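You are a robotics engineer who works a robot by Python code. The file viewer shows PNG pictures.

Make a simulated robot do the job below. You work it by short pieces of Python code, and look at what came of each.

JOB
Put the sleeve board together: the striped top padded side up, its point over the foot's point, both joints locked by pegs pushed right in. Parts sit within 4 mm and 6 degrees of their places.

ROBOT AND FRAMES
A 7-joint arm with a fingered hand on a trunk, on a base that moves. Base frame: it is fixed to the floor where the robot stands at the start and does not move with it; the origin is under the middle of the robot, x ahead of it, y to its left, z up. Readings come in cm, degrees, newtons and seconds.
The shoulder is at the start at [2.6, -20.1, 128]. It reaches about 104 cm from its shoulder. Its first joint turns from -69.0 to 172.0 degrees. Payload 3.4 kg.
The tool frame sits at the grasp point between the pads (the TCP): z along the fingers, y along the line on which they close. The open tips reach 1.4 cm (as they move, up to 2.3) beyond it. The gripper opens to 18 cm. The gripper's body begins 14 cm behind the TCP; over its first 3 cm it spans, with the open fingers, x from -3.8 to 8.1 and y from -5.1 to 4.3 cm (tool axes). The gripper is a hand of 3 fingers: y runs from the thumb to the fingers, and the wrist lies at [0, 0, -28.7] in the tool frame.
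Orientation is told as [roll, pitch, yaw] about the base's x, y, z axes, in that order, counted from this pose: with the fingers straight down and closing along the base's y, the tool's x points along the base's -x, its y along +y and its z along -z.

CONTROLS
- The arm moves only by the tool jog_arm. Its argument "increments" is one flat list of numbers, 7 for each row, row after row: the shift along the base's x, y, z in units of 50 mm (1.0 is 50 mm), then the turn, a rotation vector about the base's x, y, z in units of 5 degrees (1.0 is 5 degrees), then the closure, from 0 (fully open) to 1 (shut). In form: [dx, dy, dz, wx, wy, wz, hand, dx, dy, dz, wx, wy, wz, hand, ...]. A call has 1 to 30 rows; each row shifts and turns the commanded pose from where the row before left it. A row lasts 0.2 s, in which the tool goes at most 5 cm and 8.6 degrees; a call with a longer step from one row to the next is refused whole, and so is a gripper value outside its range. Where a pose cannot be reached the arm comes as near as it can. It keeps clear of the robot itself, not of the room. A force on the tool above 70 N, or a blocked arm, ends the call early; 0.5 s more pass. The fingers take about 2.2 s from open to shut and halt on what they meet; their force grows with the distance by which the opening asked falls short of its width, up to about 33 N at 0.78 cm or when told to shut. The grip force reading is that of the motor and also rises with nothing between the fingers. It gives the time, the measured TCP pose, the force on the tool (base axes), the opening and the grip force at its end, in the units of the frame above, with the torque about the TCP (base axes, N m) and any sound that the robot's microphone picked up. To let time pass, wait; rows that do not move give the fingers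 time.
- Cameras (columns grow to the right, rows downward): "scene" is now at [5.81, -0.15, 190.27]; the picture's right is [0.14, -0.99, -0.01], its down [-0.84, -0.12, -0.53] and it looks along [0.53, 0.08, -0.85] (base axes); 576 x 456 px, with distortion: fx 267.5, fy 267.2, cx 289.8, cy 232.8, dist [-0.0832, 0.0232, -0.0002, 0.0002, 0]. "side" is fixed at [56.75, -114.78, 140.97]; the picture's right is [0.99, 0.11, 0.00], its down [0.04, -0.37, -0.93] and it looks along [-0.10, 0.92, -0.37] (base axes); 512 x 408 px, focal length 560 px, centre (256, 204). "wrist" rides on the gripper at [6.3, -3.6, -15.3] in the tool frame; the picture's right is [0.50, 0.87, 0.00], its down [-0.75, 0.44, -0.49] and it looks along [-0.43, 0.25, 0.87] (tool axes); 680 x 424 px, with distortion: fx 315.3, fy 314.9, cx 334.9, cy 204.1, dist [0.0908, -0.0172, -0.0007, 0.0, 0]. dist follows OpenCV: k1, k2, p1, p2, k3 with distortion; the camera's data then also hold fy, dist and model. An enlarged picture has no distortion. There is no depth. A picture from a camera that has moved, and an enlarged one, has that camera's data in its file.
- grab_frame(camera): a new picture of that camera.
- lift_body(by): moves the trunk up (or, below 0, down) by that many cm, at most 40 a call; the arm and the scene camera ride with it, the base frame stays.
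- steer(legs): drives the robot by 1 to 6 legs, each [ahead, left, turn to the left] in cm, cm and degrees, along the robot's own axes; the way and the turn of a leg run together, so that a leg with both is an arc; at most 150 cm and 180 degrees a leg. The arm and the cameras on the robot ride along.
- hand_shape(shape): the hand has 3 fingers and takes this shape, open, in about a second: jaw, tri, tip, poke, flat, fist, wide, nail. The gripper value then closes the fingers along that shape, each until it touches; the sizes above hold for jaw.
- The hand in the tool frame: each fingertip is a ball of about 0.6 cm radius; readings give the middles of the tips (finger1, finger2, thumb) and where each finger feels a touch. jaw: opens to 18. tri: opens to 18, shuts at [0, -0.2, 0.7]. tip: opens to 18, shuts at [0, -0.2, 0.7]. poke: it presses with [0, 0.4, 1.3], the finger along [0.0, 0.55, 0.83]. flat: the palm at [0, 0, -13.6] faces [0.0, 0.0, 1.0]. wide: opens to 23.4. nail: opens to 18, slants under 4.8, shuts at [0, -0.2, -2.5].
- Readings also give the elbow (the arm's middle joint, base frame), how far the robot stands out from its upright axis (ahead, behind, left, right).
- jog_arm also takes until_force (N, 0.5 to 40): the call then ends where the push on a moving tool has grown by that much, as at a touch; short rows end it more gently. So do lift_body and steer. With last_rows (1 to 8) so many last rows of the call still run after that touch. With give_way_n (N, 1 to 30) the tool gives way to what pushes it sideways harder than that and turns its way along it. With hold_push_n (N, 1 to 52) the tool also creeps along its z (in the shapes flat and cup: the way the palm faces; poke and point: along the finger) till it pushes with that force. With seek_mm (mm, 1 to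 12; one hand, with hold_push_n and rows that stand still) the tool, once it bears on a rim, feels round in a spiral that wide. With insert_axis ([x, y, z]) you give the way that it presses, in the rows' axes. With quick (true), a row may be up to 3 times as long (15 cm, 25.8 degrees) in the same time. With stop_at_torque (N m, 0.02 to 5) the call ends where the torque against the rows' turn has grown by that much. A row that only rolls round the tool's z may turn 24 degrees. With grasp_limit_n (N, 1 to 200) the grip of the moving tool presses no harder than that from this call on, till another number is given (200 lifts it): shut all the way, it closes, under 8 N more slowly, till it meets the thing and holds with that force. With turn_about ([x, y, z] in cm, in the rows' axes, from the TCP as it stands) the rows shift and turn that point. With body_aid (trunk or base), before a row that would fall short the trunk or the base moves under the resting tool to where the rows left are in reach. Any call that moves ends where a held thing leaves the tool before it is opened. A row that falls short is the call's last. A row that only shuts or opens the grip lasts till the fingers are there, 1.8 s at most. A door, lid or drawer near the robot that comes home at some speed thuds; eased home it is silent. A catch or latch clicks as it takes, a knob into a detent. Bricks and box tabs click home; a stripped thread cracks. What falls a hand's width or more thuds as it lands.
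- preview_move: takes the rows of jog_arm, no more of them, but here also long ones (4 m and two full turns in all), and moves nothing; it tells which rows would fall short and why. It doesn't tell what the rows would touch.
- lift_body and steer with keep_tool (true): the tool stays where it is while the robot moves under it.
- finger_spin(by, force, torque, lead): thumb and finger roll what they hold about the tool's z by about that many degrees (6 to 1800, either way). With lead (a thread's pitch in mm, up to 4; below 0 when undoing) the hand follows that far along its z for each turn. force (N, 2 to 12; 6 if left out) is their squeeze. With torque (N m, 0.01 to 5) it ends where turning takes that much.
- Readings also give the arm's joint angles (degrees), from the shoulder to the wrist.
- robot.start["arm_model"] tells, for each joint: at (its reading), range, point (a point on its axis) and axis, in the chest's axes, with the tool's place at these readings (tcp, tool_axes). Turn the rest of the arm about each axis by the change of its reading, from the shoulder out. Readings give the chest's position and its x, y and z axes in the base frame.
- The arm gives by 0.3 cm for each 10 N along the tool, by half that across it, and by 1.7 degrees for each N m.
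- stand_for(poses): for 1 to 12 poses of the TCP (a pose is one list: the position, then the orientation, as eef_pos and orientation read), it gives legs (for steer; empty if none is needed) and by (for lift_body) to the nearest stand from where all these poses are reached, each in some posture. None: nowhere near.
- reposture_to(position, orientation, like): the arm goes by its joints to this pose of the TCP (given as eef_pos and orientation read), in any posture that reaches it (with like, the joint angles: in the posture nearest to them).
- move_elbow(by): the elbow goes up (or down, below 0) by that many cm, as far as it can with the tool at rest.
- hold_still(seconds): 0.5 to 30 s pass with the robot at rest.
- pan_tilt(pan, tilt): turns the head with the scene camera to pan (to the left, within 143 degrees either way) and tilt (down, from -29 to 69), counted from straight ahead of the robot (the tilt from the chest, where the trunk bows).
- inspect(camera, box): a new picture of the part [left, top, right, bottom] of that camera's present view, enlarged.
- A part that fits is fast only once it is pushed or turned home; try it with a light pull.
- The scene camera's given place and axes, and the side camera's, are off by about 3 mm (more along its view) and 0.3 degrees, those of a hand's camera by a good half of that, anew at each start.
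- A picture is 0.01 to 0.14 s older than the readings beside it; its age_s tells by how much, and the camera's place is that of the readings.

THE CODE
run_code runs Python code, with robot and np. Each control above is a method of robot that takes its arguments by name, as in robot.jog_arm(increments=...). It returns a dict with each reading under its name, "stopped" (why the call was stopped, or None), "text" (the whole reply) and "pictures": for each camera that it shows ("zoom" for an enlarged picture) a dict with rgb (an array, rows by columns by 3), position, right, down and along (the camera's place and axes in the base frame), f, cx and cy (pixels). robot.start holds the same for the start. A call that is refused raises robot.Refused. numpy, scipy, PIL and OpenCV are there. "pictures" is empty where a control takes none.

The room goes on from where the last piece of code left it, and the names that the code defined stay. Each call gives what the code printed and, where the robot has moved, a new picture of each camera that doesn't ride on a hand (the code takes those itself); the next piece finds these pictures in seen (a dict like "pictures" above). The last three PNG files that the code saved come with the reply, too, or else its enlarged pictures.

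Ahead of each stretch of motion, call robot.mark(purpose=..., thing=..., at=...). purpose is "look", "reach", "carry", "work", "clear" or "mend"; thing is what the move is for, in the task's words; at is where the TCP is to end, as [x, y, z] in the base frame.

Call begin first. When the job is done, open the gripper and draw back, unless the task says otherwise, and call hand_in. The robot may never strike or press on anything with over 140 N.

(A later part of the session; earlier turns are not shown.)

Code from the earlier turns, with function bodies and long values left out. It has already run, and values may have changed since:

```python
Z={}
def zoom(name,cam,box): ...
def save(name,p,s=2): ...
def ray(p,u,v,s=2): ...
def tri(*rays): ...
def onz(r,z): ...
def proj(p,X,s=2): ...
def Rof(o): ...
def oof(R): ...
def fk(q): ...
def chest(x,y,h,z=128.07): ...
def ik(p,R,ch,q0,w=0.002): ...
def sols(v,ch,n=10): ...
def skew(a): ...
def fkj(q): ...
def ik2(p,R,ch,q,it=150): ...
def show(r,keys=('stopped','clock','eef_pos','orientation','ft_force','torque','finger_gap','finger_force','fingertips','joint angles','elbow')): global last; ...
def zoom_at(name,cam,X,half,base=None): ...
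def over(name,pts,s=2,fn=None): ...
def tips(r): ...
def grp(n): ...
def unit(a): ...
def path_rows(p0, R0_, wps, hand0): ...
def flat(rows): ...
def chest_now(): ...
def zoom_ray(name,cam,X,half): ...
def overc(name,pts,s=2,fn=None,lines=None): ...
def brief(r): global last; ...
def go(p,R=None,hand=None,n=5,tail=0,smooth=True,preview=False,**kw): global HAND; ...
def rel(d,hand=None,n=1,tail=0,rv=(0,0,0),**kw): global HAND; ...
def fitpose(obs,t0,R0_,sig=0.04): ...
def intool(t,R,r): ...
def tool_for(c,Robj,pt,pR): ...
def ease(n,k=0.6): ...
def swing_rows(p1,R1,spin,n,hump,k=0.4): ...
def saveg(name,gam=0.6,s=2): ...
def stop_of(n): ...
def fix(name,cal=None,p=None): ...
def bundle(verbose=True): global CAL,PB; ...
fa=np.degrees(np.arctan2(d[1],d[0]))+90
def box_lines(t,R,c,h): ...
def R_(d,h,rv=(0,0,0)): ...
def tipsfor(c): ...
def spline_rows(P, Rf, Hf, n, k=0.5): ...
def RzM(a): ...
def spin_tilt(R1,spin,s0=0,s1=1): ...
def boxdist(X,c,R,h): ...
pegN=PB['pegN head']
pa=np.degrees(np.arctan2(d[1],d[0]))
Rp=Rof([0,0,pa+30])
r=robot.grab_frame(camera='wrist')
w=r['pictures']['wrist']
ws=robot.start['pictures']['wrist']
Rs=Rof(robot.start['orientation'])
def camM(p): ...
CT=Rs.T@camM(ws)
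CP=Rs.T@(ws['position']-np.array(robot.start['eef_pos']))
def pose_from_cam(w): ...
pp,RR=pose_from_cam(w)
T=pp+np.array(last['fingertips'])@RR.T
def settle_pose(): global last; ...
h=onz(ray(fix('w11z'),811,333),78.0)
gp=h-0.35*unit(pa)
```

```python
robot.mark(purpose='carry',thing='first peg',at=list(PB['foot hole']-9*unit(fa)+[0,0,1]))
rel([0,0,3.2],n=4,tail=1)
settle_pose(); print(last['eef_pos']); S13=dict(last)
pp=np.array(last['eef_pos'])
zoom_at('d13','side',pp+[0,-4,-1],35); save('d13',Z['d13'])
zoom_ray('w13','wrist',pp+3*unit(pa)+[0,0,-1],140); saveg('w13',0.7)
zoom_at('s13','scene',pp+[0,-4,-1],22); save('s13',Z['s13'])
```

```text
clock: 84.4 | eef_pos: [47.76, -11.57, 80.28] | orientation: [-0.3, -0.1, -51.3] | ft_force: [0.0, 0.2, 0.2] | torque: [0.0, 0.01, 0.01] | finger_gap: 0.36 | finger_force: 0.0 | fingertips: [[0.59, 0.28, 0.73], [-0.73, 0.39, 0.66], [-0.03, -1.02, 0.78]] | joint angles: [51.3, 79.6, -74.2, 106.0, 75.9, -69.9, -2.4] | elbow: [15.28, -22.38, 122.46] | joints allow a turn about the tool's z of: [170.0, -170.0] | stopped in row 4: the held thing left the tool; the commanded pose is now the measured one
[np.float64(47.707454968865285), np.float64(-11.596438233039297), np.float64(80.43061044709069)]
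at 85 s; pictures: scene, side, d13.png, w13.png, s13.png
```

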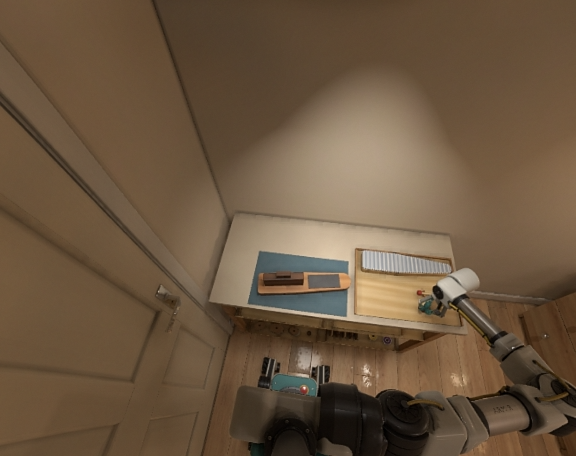

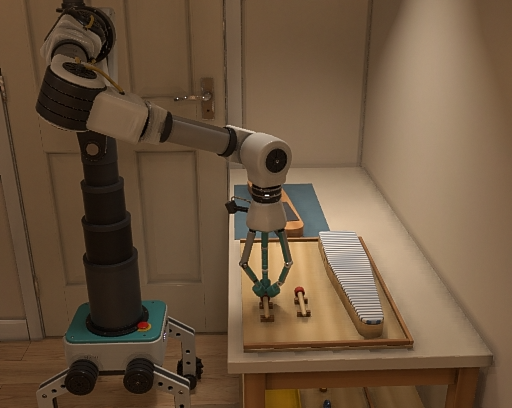

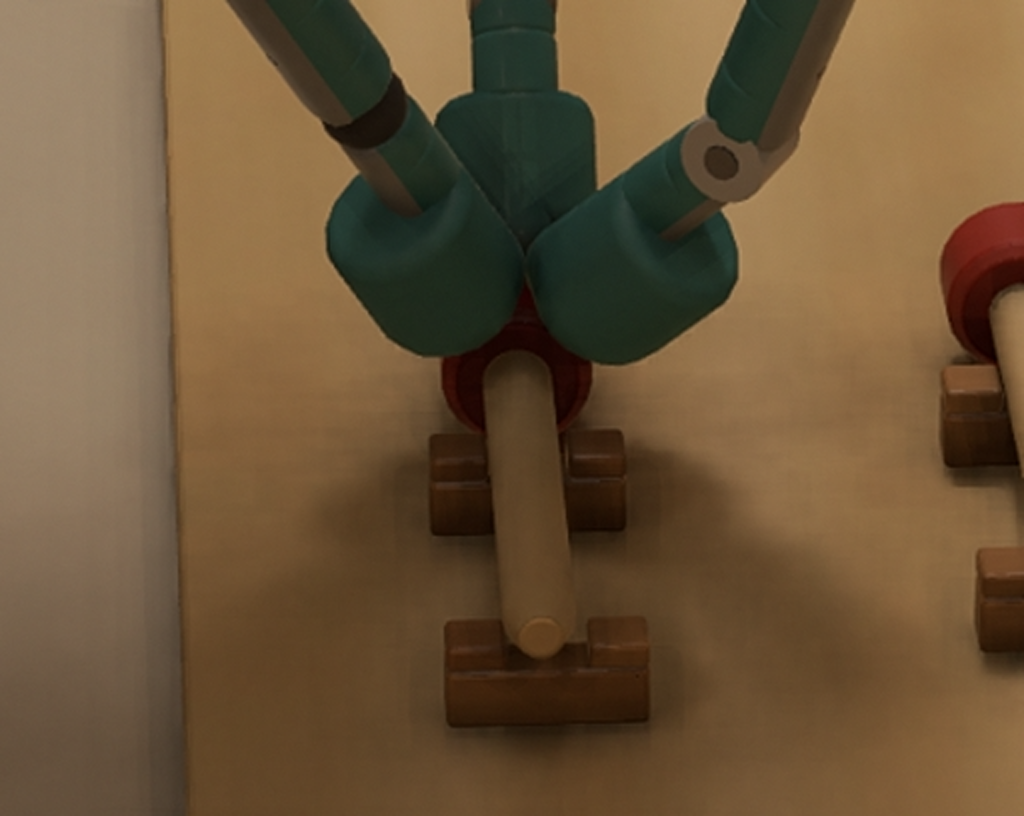

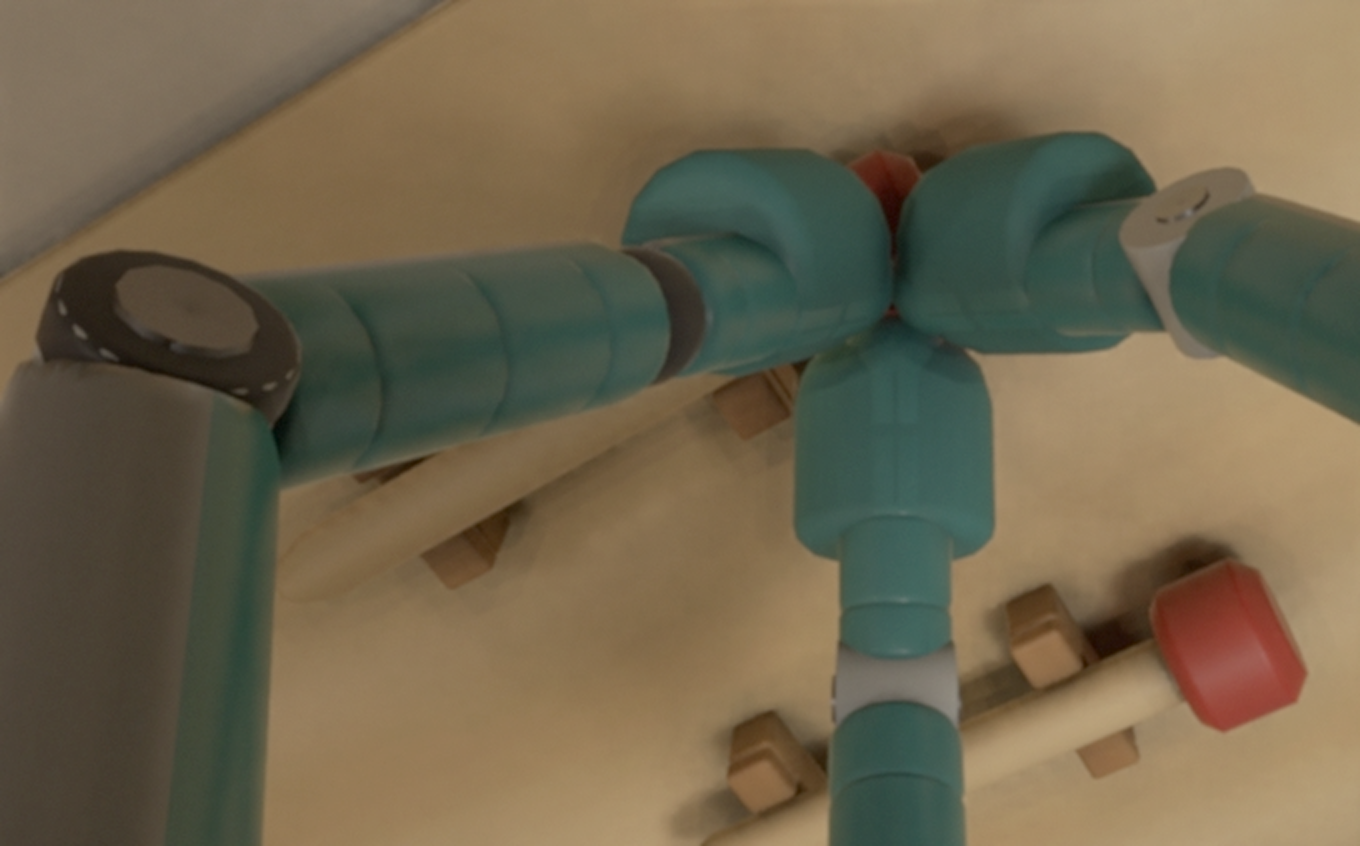

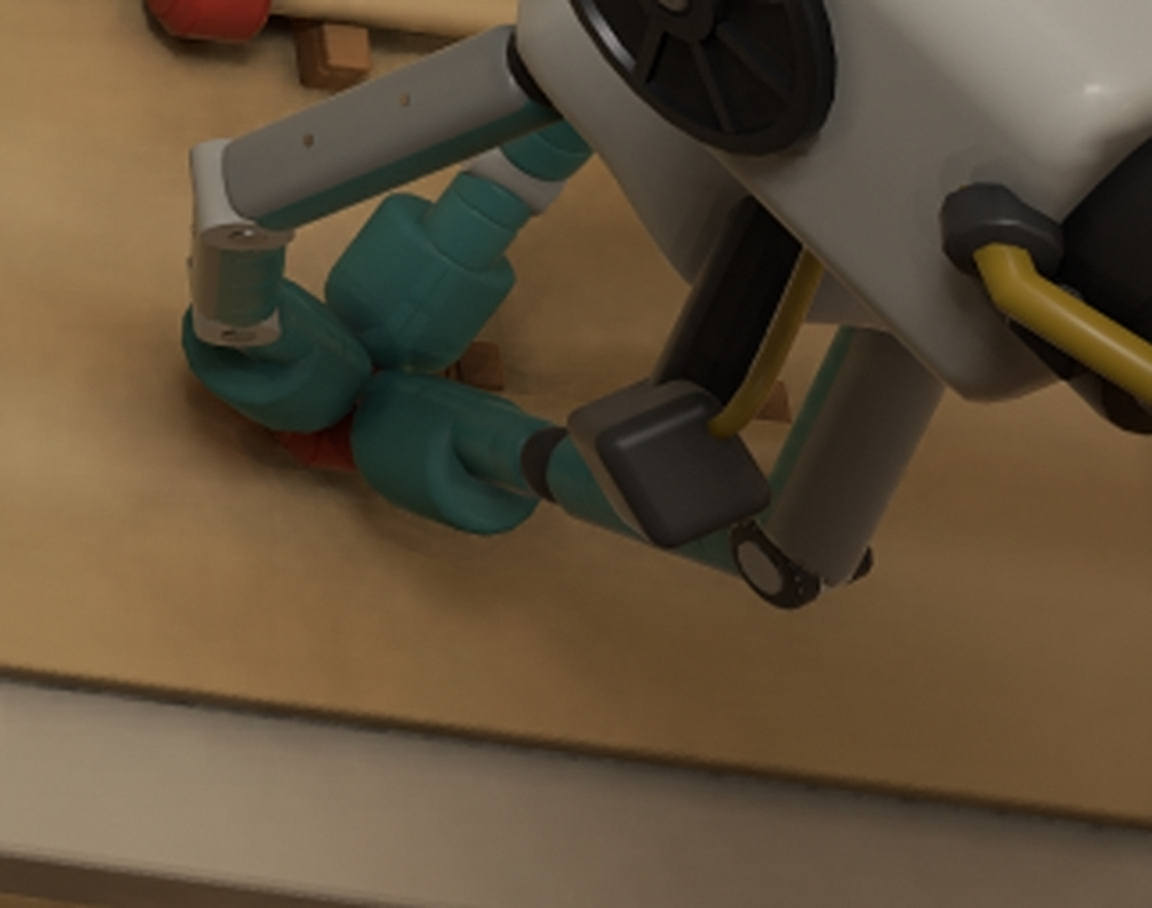

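```python
robot.mark(purpose='mend',thing='first peg',at=[47.8,-11.6,78.6])
rel([0,0,0],hand=0.8,n=2,tail=1)
settle_pose(); print(last['eef_pos']); pp=np.array(last['eef_pos'])
zoom_at('d14','side',pegN+[0,-4,0],35); overc('d14',[pegN,PB['pegN tip']])
zoom_ray('w14','wrist',pegN+3*unit(pa),140); overc('w14',[pegN,PB['pegN tip']])
zoom_at('s14','scene',pegN+[0,-3,0],22); overc('s14',[pegN,PB['pegN tip']])
```

```text
clock: 86.3 | eef_pos: [47.72, -11.57, 80.27] | orientation: [-0.3, -0.1, -51.3] | ft_force: [0.3, 0.6, -0.3] | mean force: [0.24, -0.07, 0.65] | torque: [0.01, 0.01, -0.01] | finger_gap: 4.59 | finger_force: 0.0 | fingertips: [[2.61, 1.58, 0.64], [-2.55, 1.51, 0.73], [0.01, -3.01, 0.8]] | joint angles: [51.3, 79.6, -74.3, 106.0, 75.9, -69.9, -2.3] | elbow: [15.28, -22.38, 122.46] | joints allow a turn about the tool's z of: [170.0, -170.0]
[np.float64(47.77364233695977), np.float64(-11.72215135873003), np.float64(80.45993131897826)]
at 86 s; pictures: scene, side, d14.png, w14.png, s14.png
```

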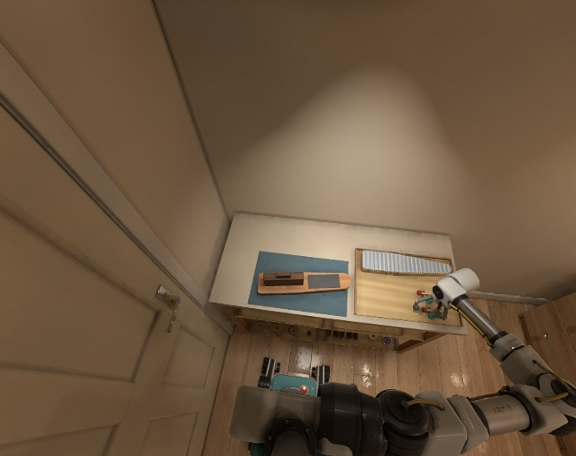

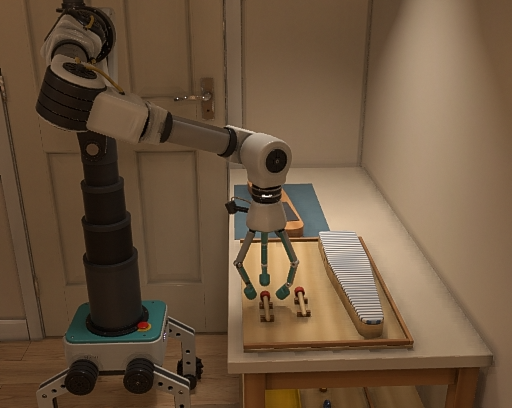

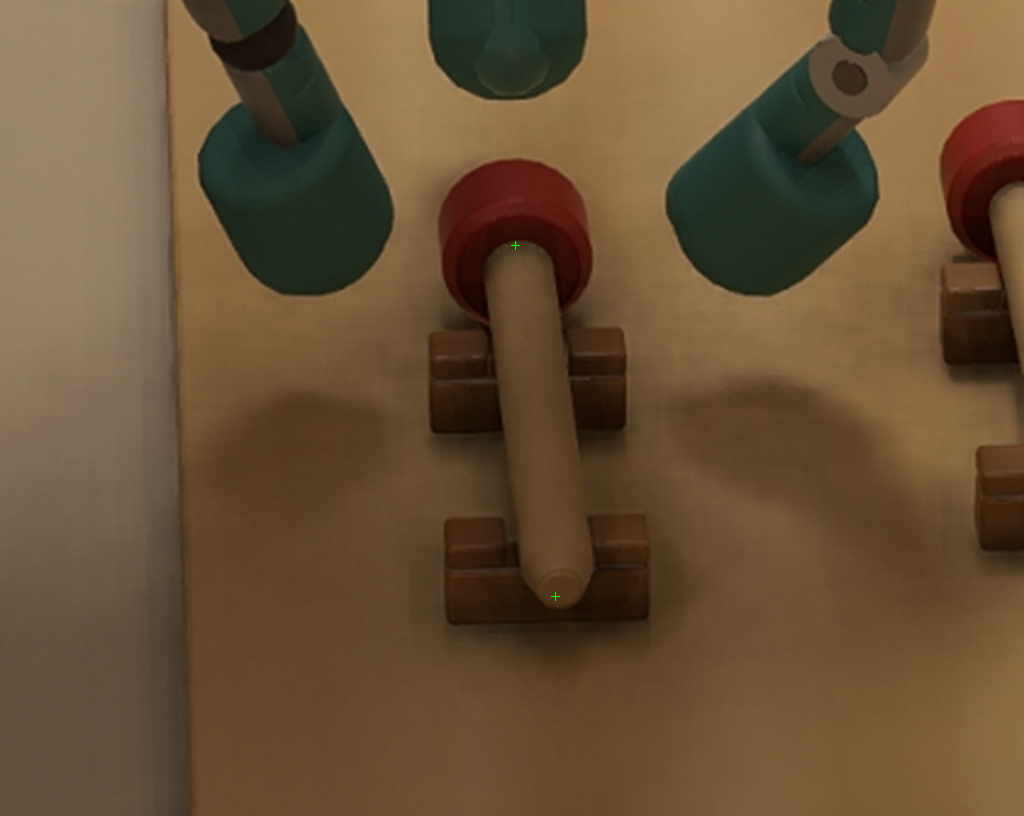

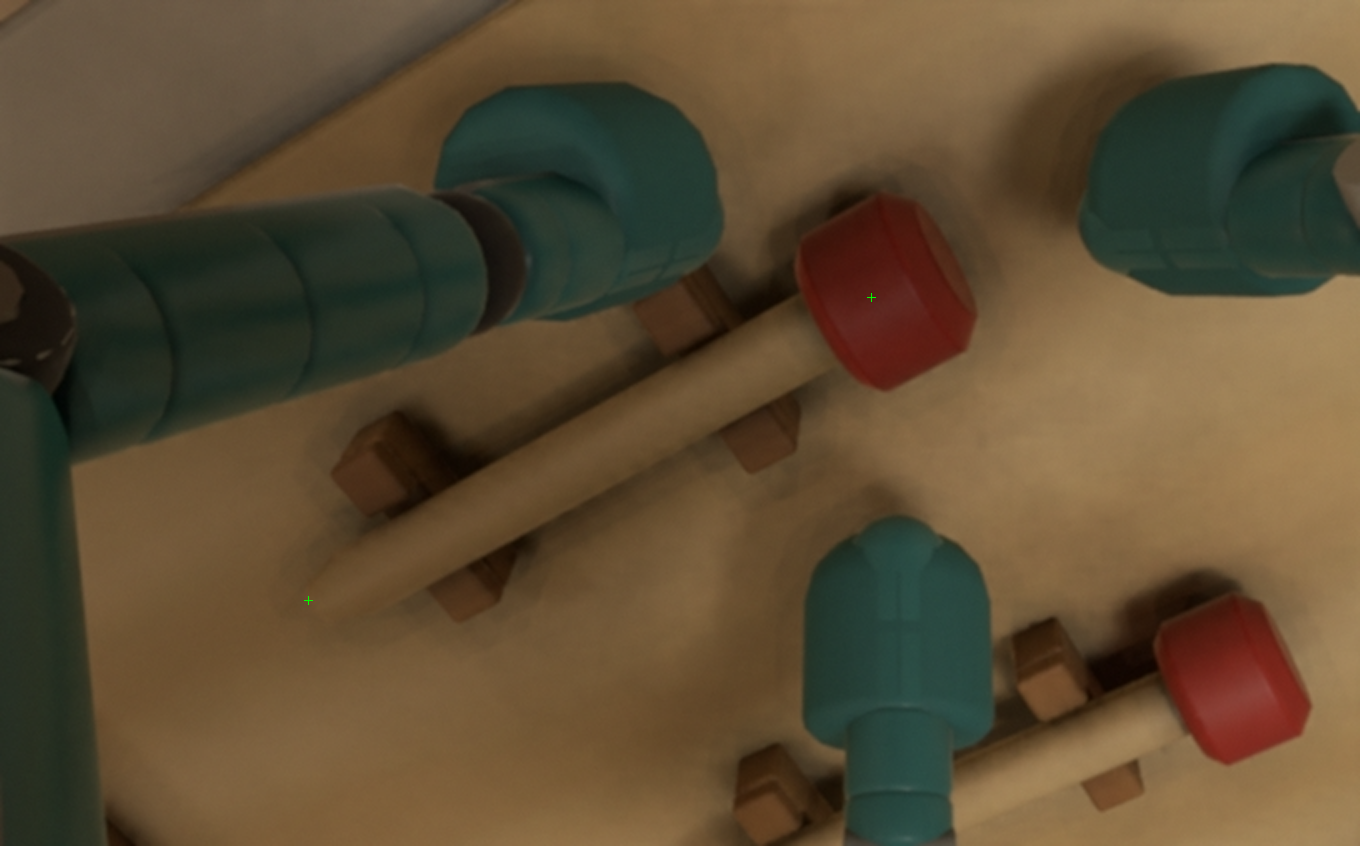

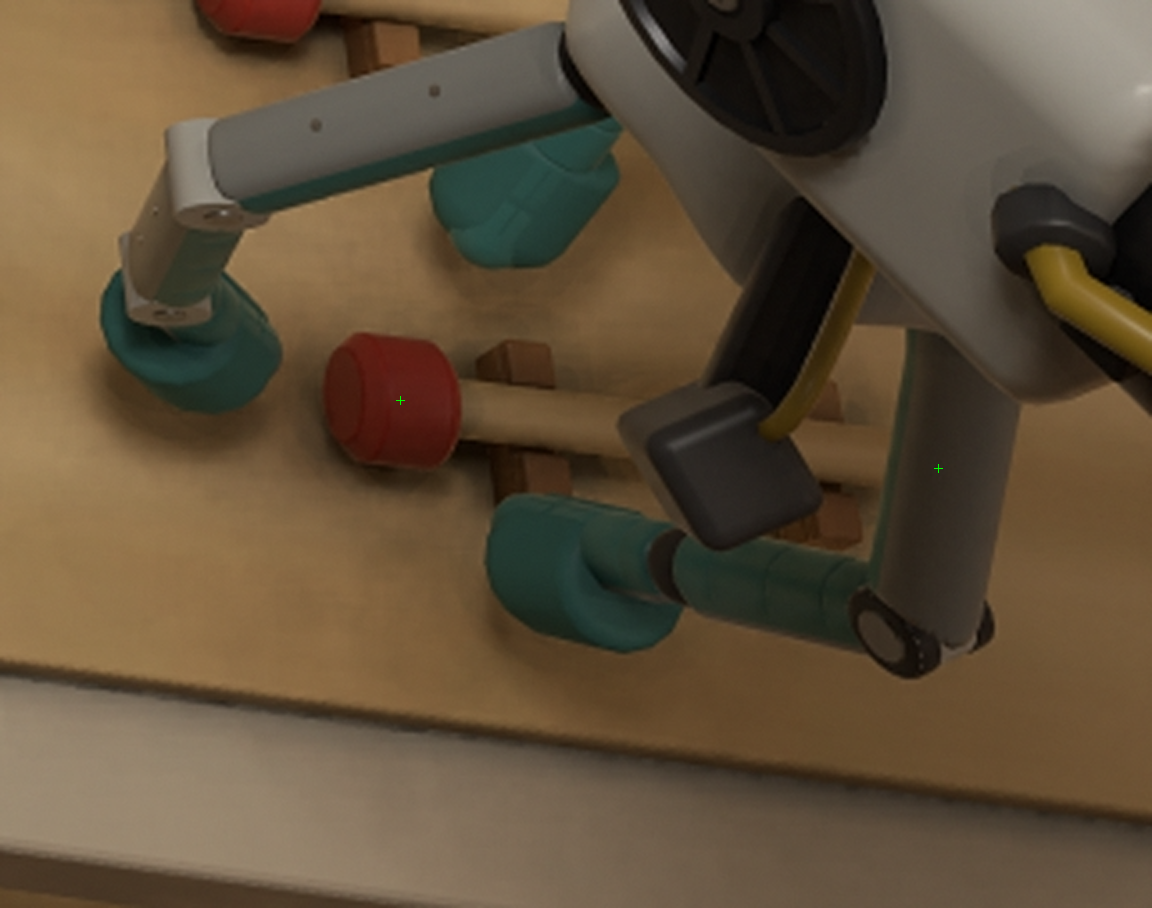

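```python
h=tri(ray(fix('w14'),885,292),ray(fix('d14'),515,244),ray(fix('s14'),393,401)); print(h)
rel([0.05,0.0,-2.1],n=8,until_force=2.5)
settle_pose(); print(last['eef_pos']); pp=np.array(last['eef_pos'])
zoom_at('d15','side',pegN+[0,0,1],30); overc('d15',[h[0]]+list(tips(last)))
zoom_ray('w15','wrist',pegN+2*unit(pa),130); overc('w15',[h[0]]+list(tips(last)))
```

```text
(array([ 47.83, -11.89,  77.97]), [0.04, 0.01, 0.04])
clock: 88.6 | eef_pos: [47.74, -11.55, 78.23] | orientation: [-0.3, -0.1, -51.3] | ft_force: [0.2, -0.4, 1.3] | torque: [0.01, 0.04, 0.04] | finger_gap: 4.61 | finger_force: 0.0 | fingertips: [[2.61, 1.58, 0.64], [-2.55, 1.51, 0.73], [0.01, -3.01, 0.8]] | joint angles: [49.8, 78.2, -74.9, 104.2, 74.7, -67.9, -2.3] | elbow: [15.28, -22.18, 121.69] | joints allow a turn about the tool's z of: [170.0, -170.0]
[np.float64(47.9361154657957), np.float64(-11.613499874094973), np.float64(78.42567942009542)]
at 89 s; pictures: scene, side, d15.png, w15.png
```

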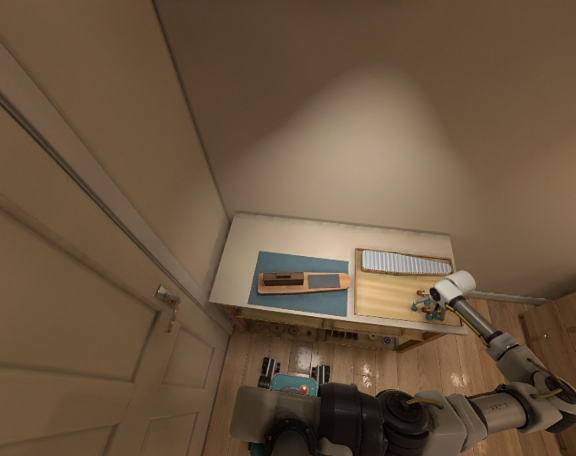

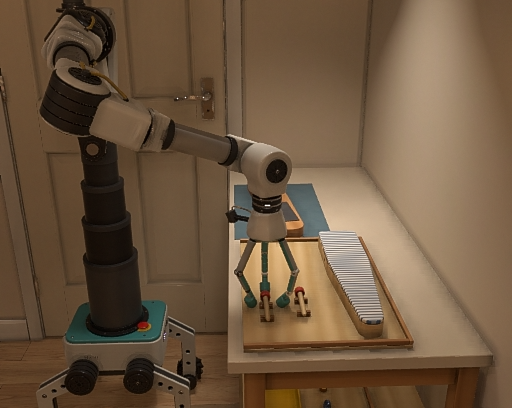

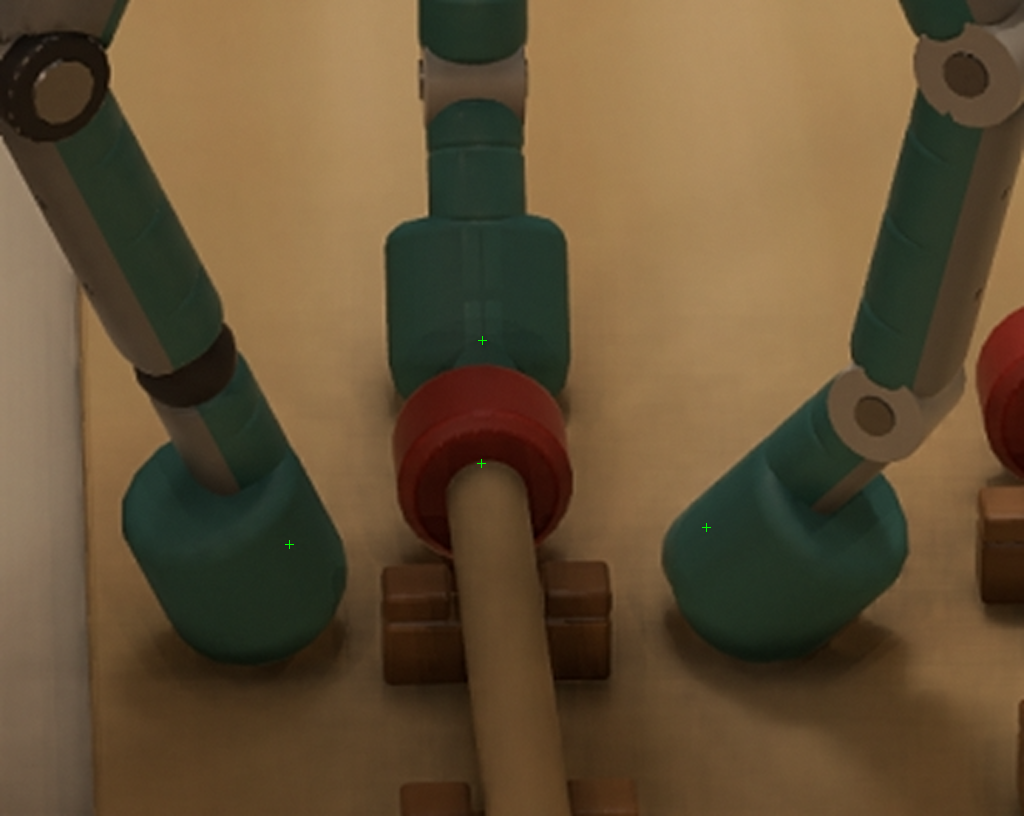

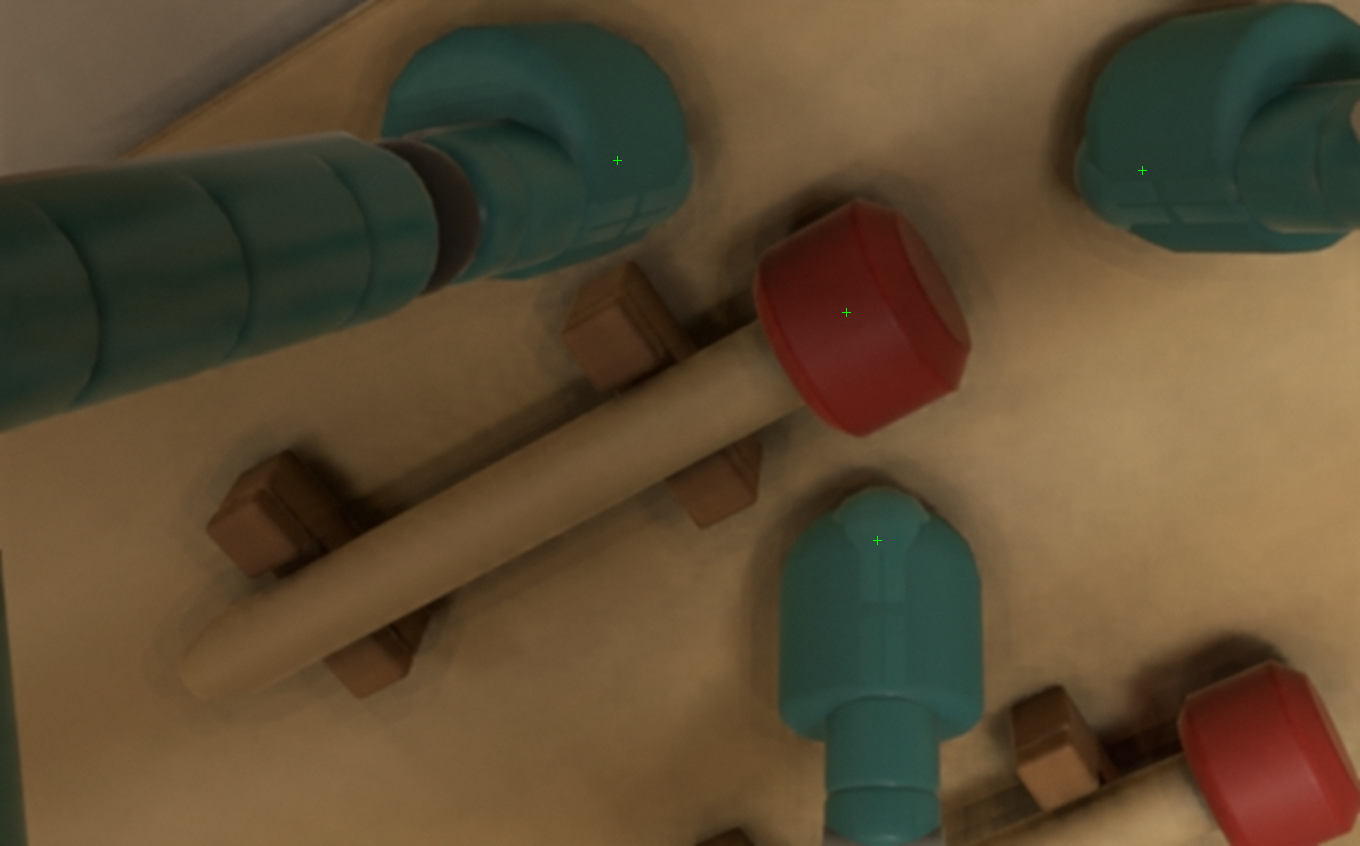

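```python
rel([0,-0.12,0],hand=1.0,n=3,tail=1,grasp_limit_n=10)
settle_pose(); print(last['eef_pos'])
zoom_at('d15','side',pegN+[0,-4,1],35); overc('d15',[pegN,PB['pegN tip']]+list(tips(last)))
zoom_ray('w15','wrist',pegN+2*unit(pa),130); overc('w15',[pegN,PB['pegN tip']]+list(tips(last)))
```

```text
clock: 91.0 | eef_pos: [47.78, -11.59, 78.37] | orientation: [-0.3, -0.1, -51.3] | ft_force: [-0.9, 0.8, 2.2] | torque: [0.04, 0.03, -0.02] | finger_gap: 0.0 | finger_force: 10.0 | fingertips: [[0.39, 0.33, 0.83], [-0.47, 0.36, 0.77], [-0.01, -0.45, 0.63]] | joint angles: [49.8, 78.2, -74.9, 104.0, 74.8, -67.9, -2.5] | elbow: [15.28, -22.18, 121.69] | joints allow a turn about the tool's z of: [170.0, -170.0]
[np.float64(47.935416962358914), np.float64(-11.609798681971158), np.float64(78.34296454231286)]
at 91 s; pictures: scene, side, d15.png, w15.png
```

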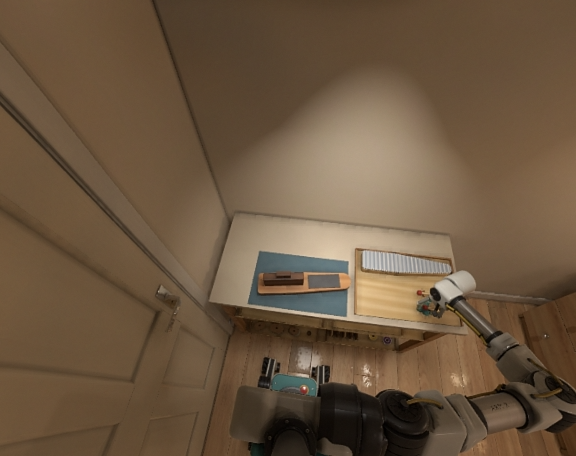

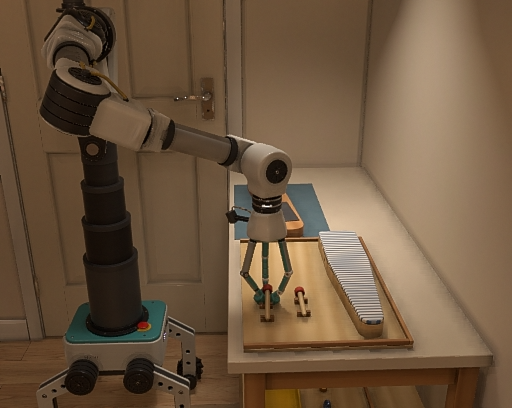

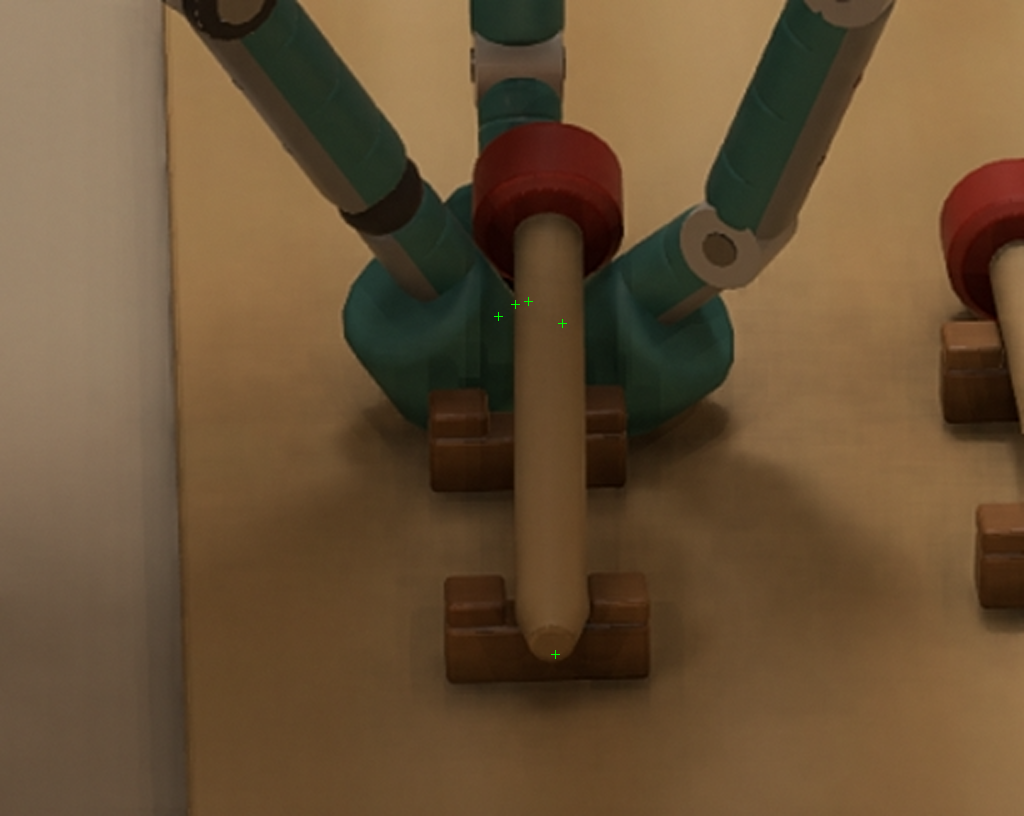

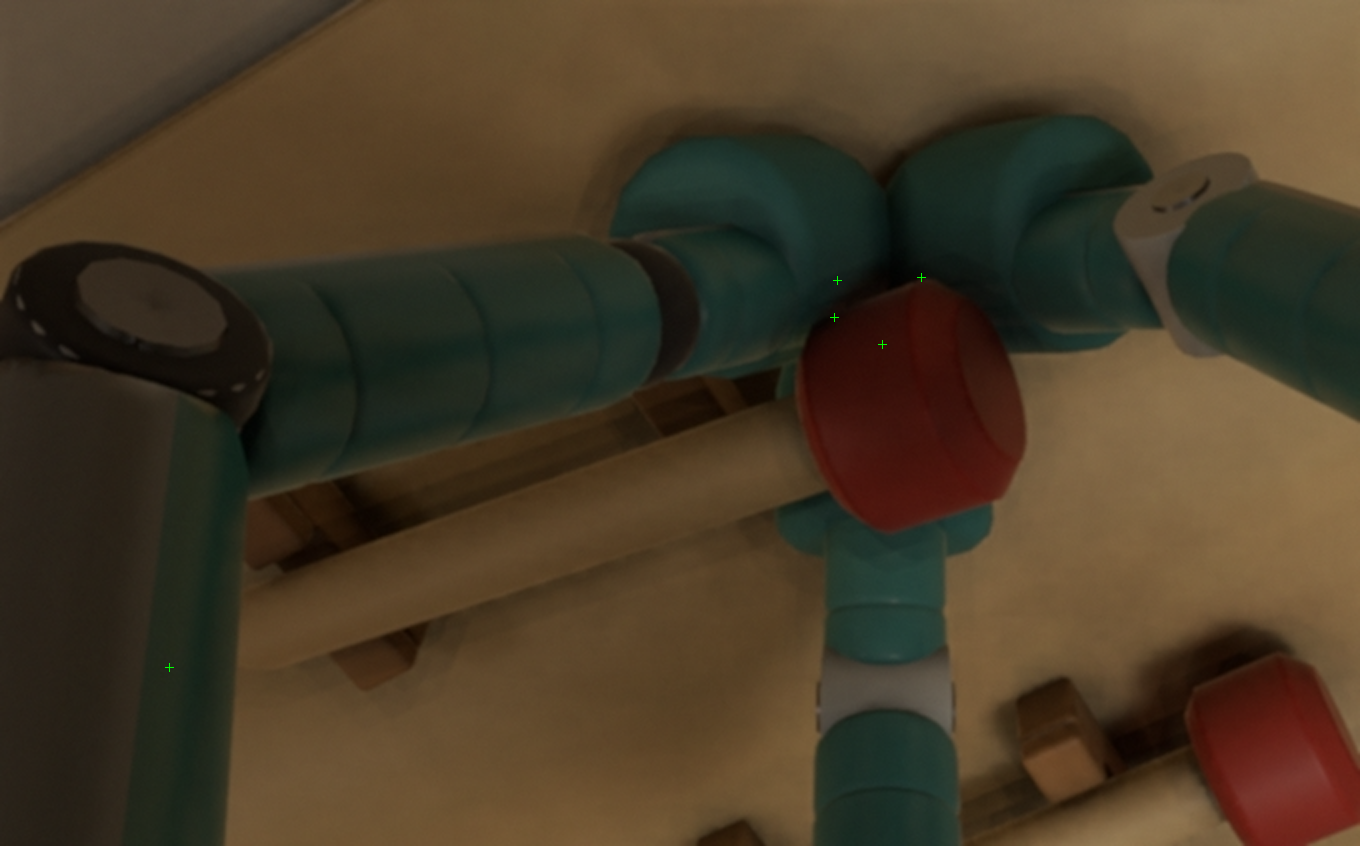

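```python
robot.mark(purpose='mend',thing='first peg',at=[47.85,-11.8,78.85])
rows=[R_([0,0,0],h) for h in (0.97,0.95,0.93,0.91,0.89,0.87,0.85,0.83)]+[R_([-0.04,-0.05,0.25],0.82),R_([-0.04,-0.05,0.27],0.82),R_([0,0,0],0.82)]
brief(robot.jog_arm(increments=flat(rows))); HAND=0.82
settle_pose(); print(last['eef_pos'])
zoom_at('d16','side',pegN+[0,-4,1],35); overc('d16',[pegN,PB['pegN tip']]+list(tips(last)))
zoom_ray('w16','wrist',pegN+2*unit(pa),130); overc('w16',[pegN,PB['pegN tip']]+list(tips(last)))
zoom_at('s16','scene',pegN+[0,-1,0],16); overc('s16',[pegN,PB['pegN tip']]+list(tips(last)))
```

```text
clock: 95.7 | eef_pos: [47.7, -11.73, 78.9] | orientation: [-0.3, -0.1, -51.3] | ft_force: [-0.4, -0.7, -0.9] | torque: [0.0, 0.0, 0.01] | finger_gap: 4.05 | finger_force: 0.0 | fingertips: [[2.42, 1.37, 0.8], [-2.44, 1.4, 0.82], [0.05, -2.69, 0.69]] | joint angles: [50.0, 78.7, -74.6, 104.4, 75.1, -68.3, -2.7] | elbow: [15.27, -22.07, 121.9] | joints allow a turn about the tool's z of: [170.0, -170.0]
[np.float64(47.853772794145534), np.float64(-11.820948376776608), np.float64(78.89069035234792)]
at 96 s; pictures: scene, side, d16.png, w16.png, s16.png
```

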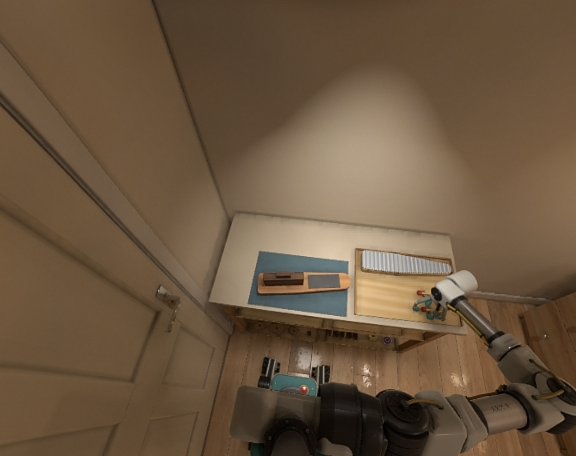

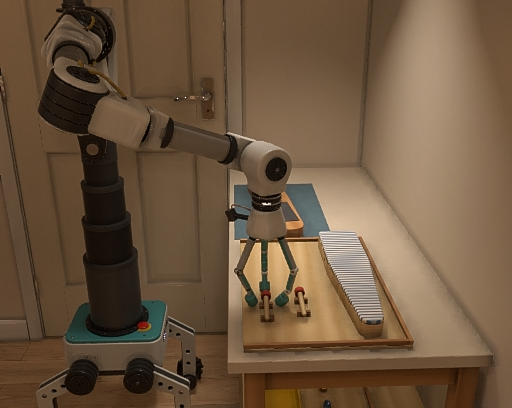

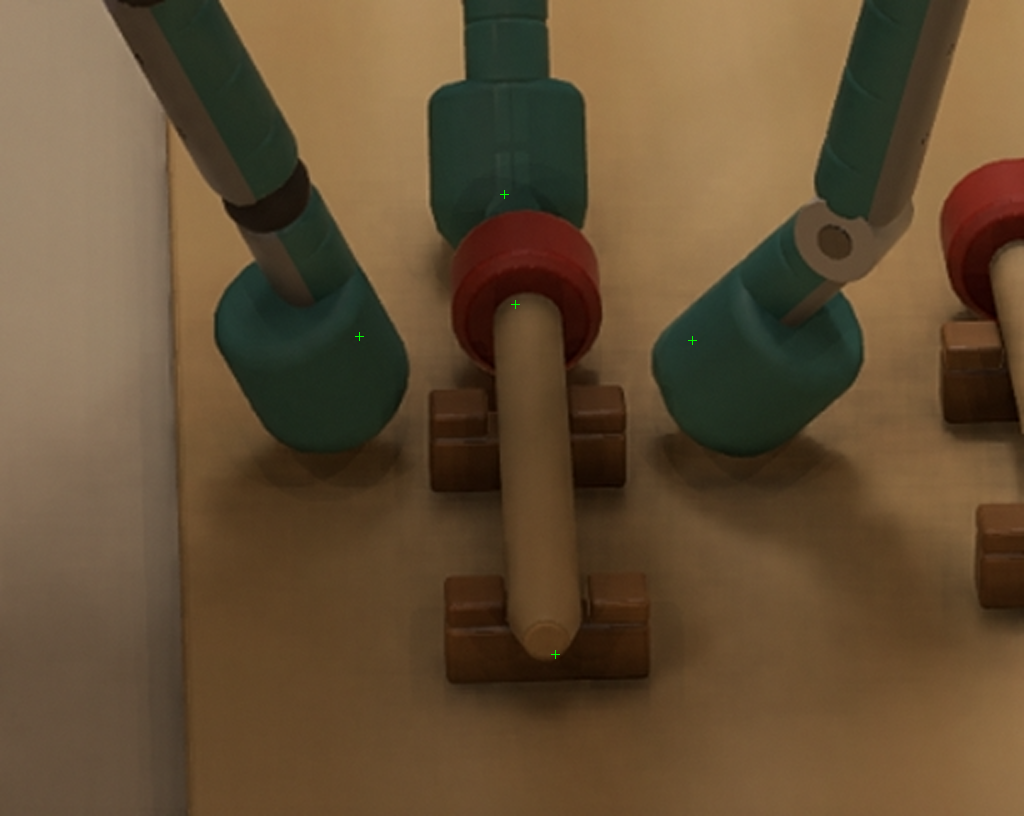

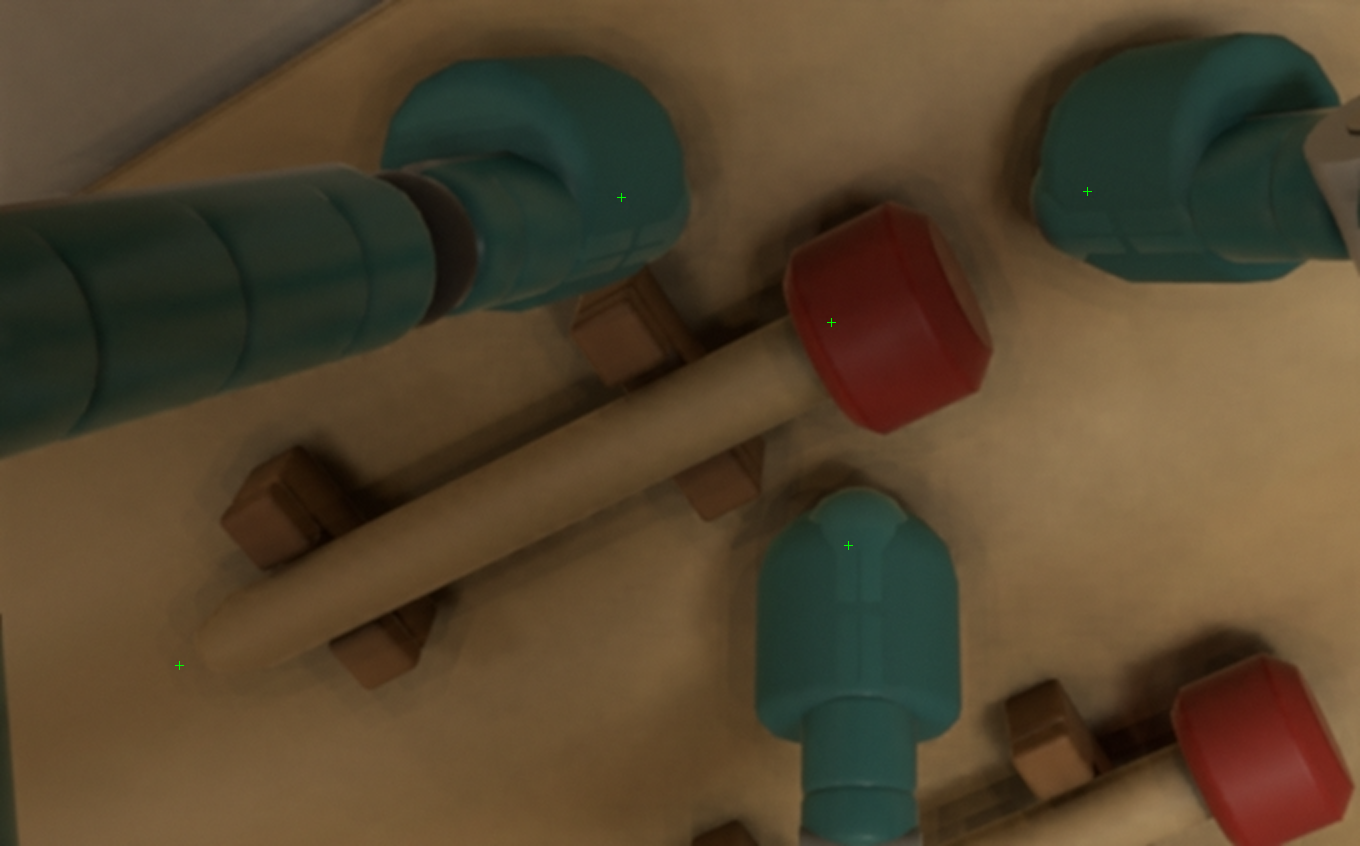

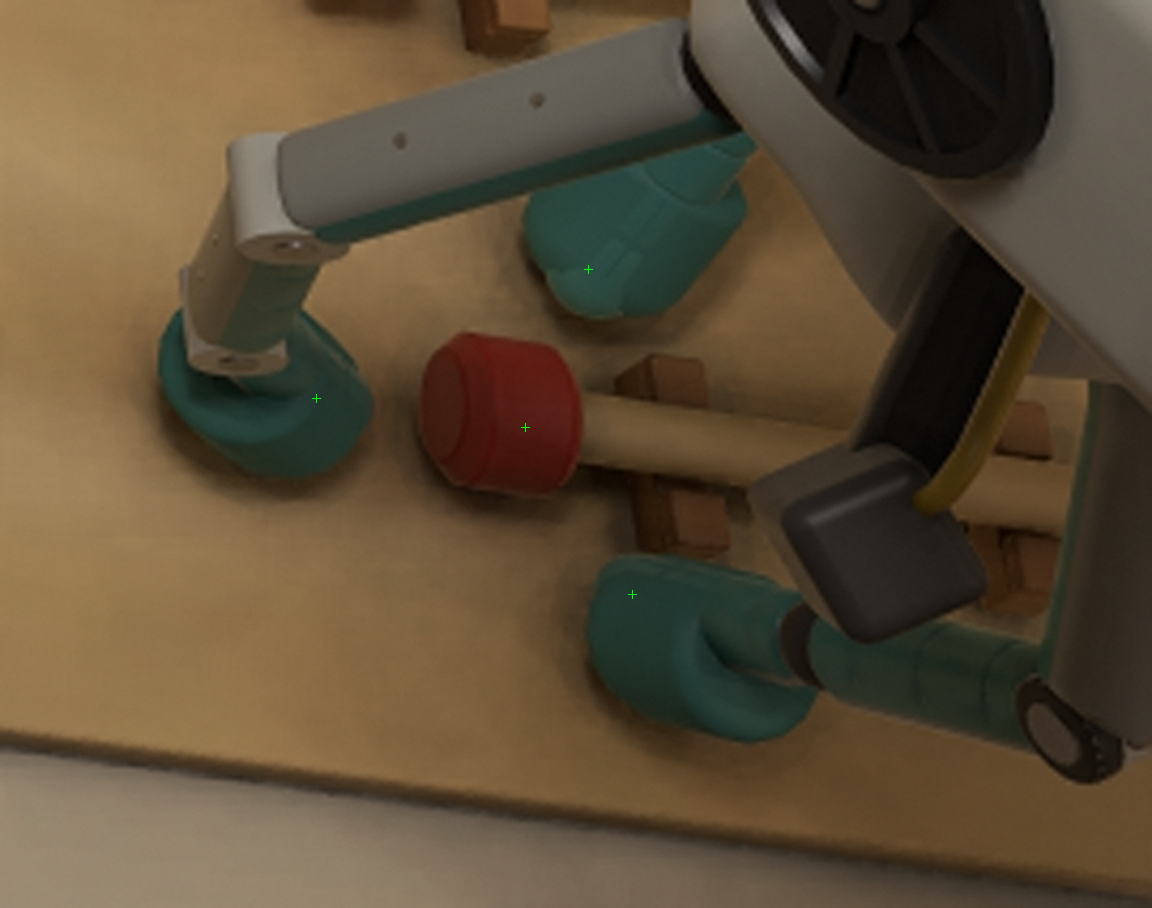

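```python
V={n:fix(n) for n in ('w16','d16','s16')}
def ppc(n,X): p=V[n]; return 2*p['f']/((X-p['position'])@p['along'])
T=tips(last); print({n:ppc(n,T[1]) for n in V})
h=tri(ray(V['w16'],888,318),ray(V['d16'],527,294),ray(V['s16'],500,414)); print('head',h)
for rb in (0.6,0.68):
    b2=tri(ray(V['w16'],861,487+rb*ppc('w16',T[1])),ray(V['d16'],652+rb*ppc('d16',T[1]),365),ray(V['s16'],594,318-rb*ppc('s16',T[1]))); print('f2',b2,T[1])
    bt=tri(ray(V['w16'],691-rb*ppc('w16',T[2]),205),ray(V['d16'],409-rb*ppc('d16',T[2]),373)); print('th',bt,T[2])
    b1=tri(ray(V['w16'],1031+rb*ppc('w16',T[0]),200),ray(V['s16'],375-rb*ppc('s16',T[0]),405)); print('f1',b1,T[0])
```

```text
{'w16': np.float64(87.81992718906355), 'd16': np.float64(69.38008483706889), 's16': np.float64(68.06989578848791)}
head (array([ 47.99, -11.58,  77.97]), [0.13, 0.04, 0.11])
f2 (array([ 50.54, -12.91,  77.77]), [0.18, 0.06, 0.14]) [ 50.47 -12.85  78.07]
th (array([ 45.91, -13.55,  77.7 ]), [0.07, 0.07]) [ 45.72 -13.47  78.21]
f1 (array([47.18, -9.08, 78.74]), [0.06, 0.06]) [47.41 -9.08 78.09]
f2 (array([ 50.62, -12.93,  77.78]), [0.16, 0.06, 0.12]) [ 50.47 -12.85  78.07]
th (array([ 45.85, -13.62,  77.74]), [0.09, 0.09]) [ 45.72 -13.47  78.21]
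f1 (array([47.19, -9.01, 78.73]), [0.08, 0.08]) [47.41 -9.08 78.09]
at 96 s; pictures: none, as the robot has not moved
```

```python
rel([-0.03,0.3,0.08],n=1,tail=1)
rel([0,0,0],hand=1.0,n=4,tail=1,grasp_limit_n=5)
settle_pose(); print(last['eef_pos'])
zoom_at('d17','side',pegN+[0,-4,1],35); overc('d17',[pegN,PB['pegN tip']]+list(tips(last)))
zoom_ray('w17','wrist',pegN+2*unit(pa),130); overc('w17',[pegN,PB['pegN tip']]+list(tips(last)))
zoom_at('s17','scene',pegN+[0,-1,0],16); overc('s17',[pegN,PB['pegN tip']]+list(tips(last)))
```

```text
clock: 96.4 | eef_pos: [47.63, -11.53, 78.88] | orientation: [-0.3, -0.1, -51.3] | ft_force: [0.0, 0.1, -0.3] | torque: [-0.02, -0.03, -0.02] | finger_gap: 4.05 | finger_force: 0.0 | fingertips: [[2.42, 1.37, 0.8], [-2.44, 1.4, 0.82], [0.05, -2.69, 0.69]] | joint angles: [50.0, 78.6, -74.5, 104.9, 74.9, -68.5, -2.2] | elbow: [15.52, -22.3, 121.98] | joints allow a turn about the tool's z of: [170.0, -170.0]
clock: 98.6 | eef_pos: [47.66, -11.53, 78.89] | orientation: [-0.3, -0.1, -51.3] | ft_force: [0.1, -0.7, -0.5] | mean force: [0.11, -0.09, -0.11] | torque: [-0.02, 0.01, 0.03] | finger_gap: 1.92 | finger_force: 5.1 | fingertips: [[1.3, 0.87, 0.65], [-1.31, 0.65, 0.76], [0.11, -1.35, 0.7]] | touch: [[0.95, 0.62, 0.69], [-0.82, 0.61, 0.68], [0.09, -1.0, 0.76]] | joint angles: [50.0, 78.6, -74.5, 104.8, 75.0, -68.5, -2.2] | elbow: [15.52, -22.3, 121.98] | joints allow a turn about the tool's z of: [170.0, -170.0]
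[np.float64(47.88866076674334), np.float64(-11.545973473436346), np.float64(78.87900714704668)]
at 99 s; pictures: scene, side, d17.png, w17.png, s17.png
```

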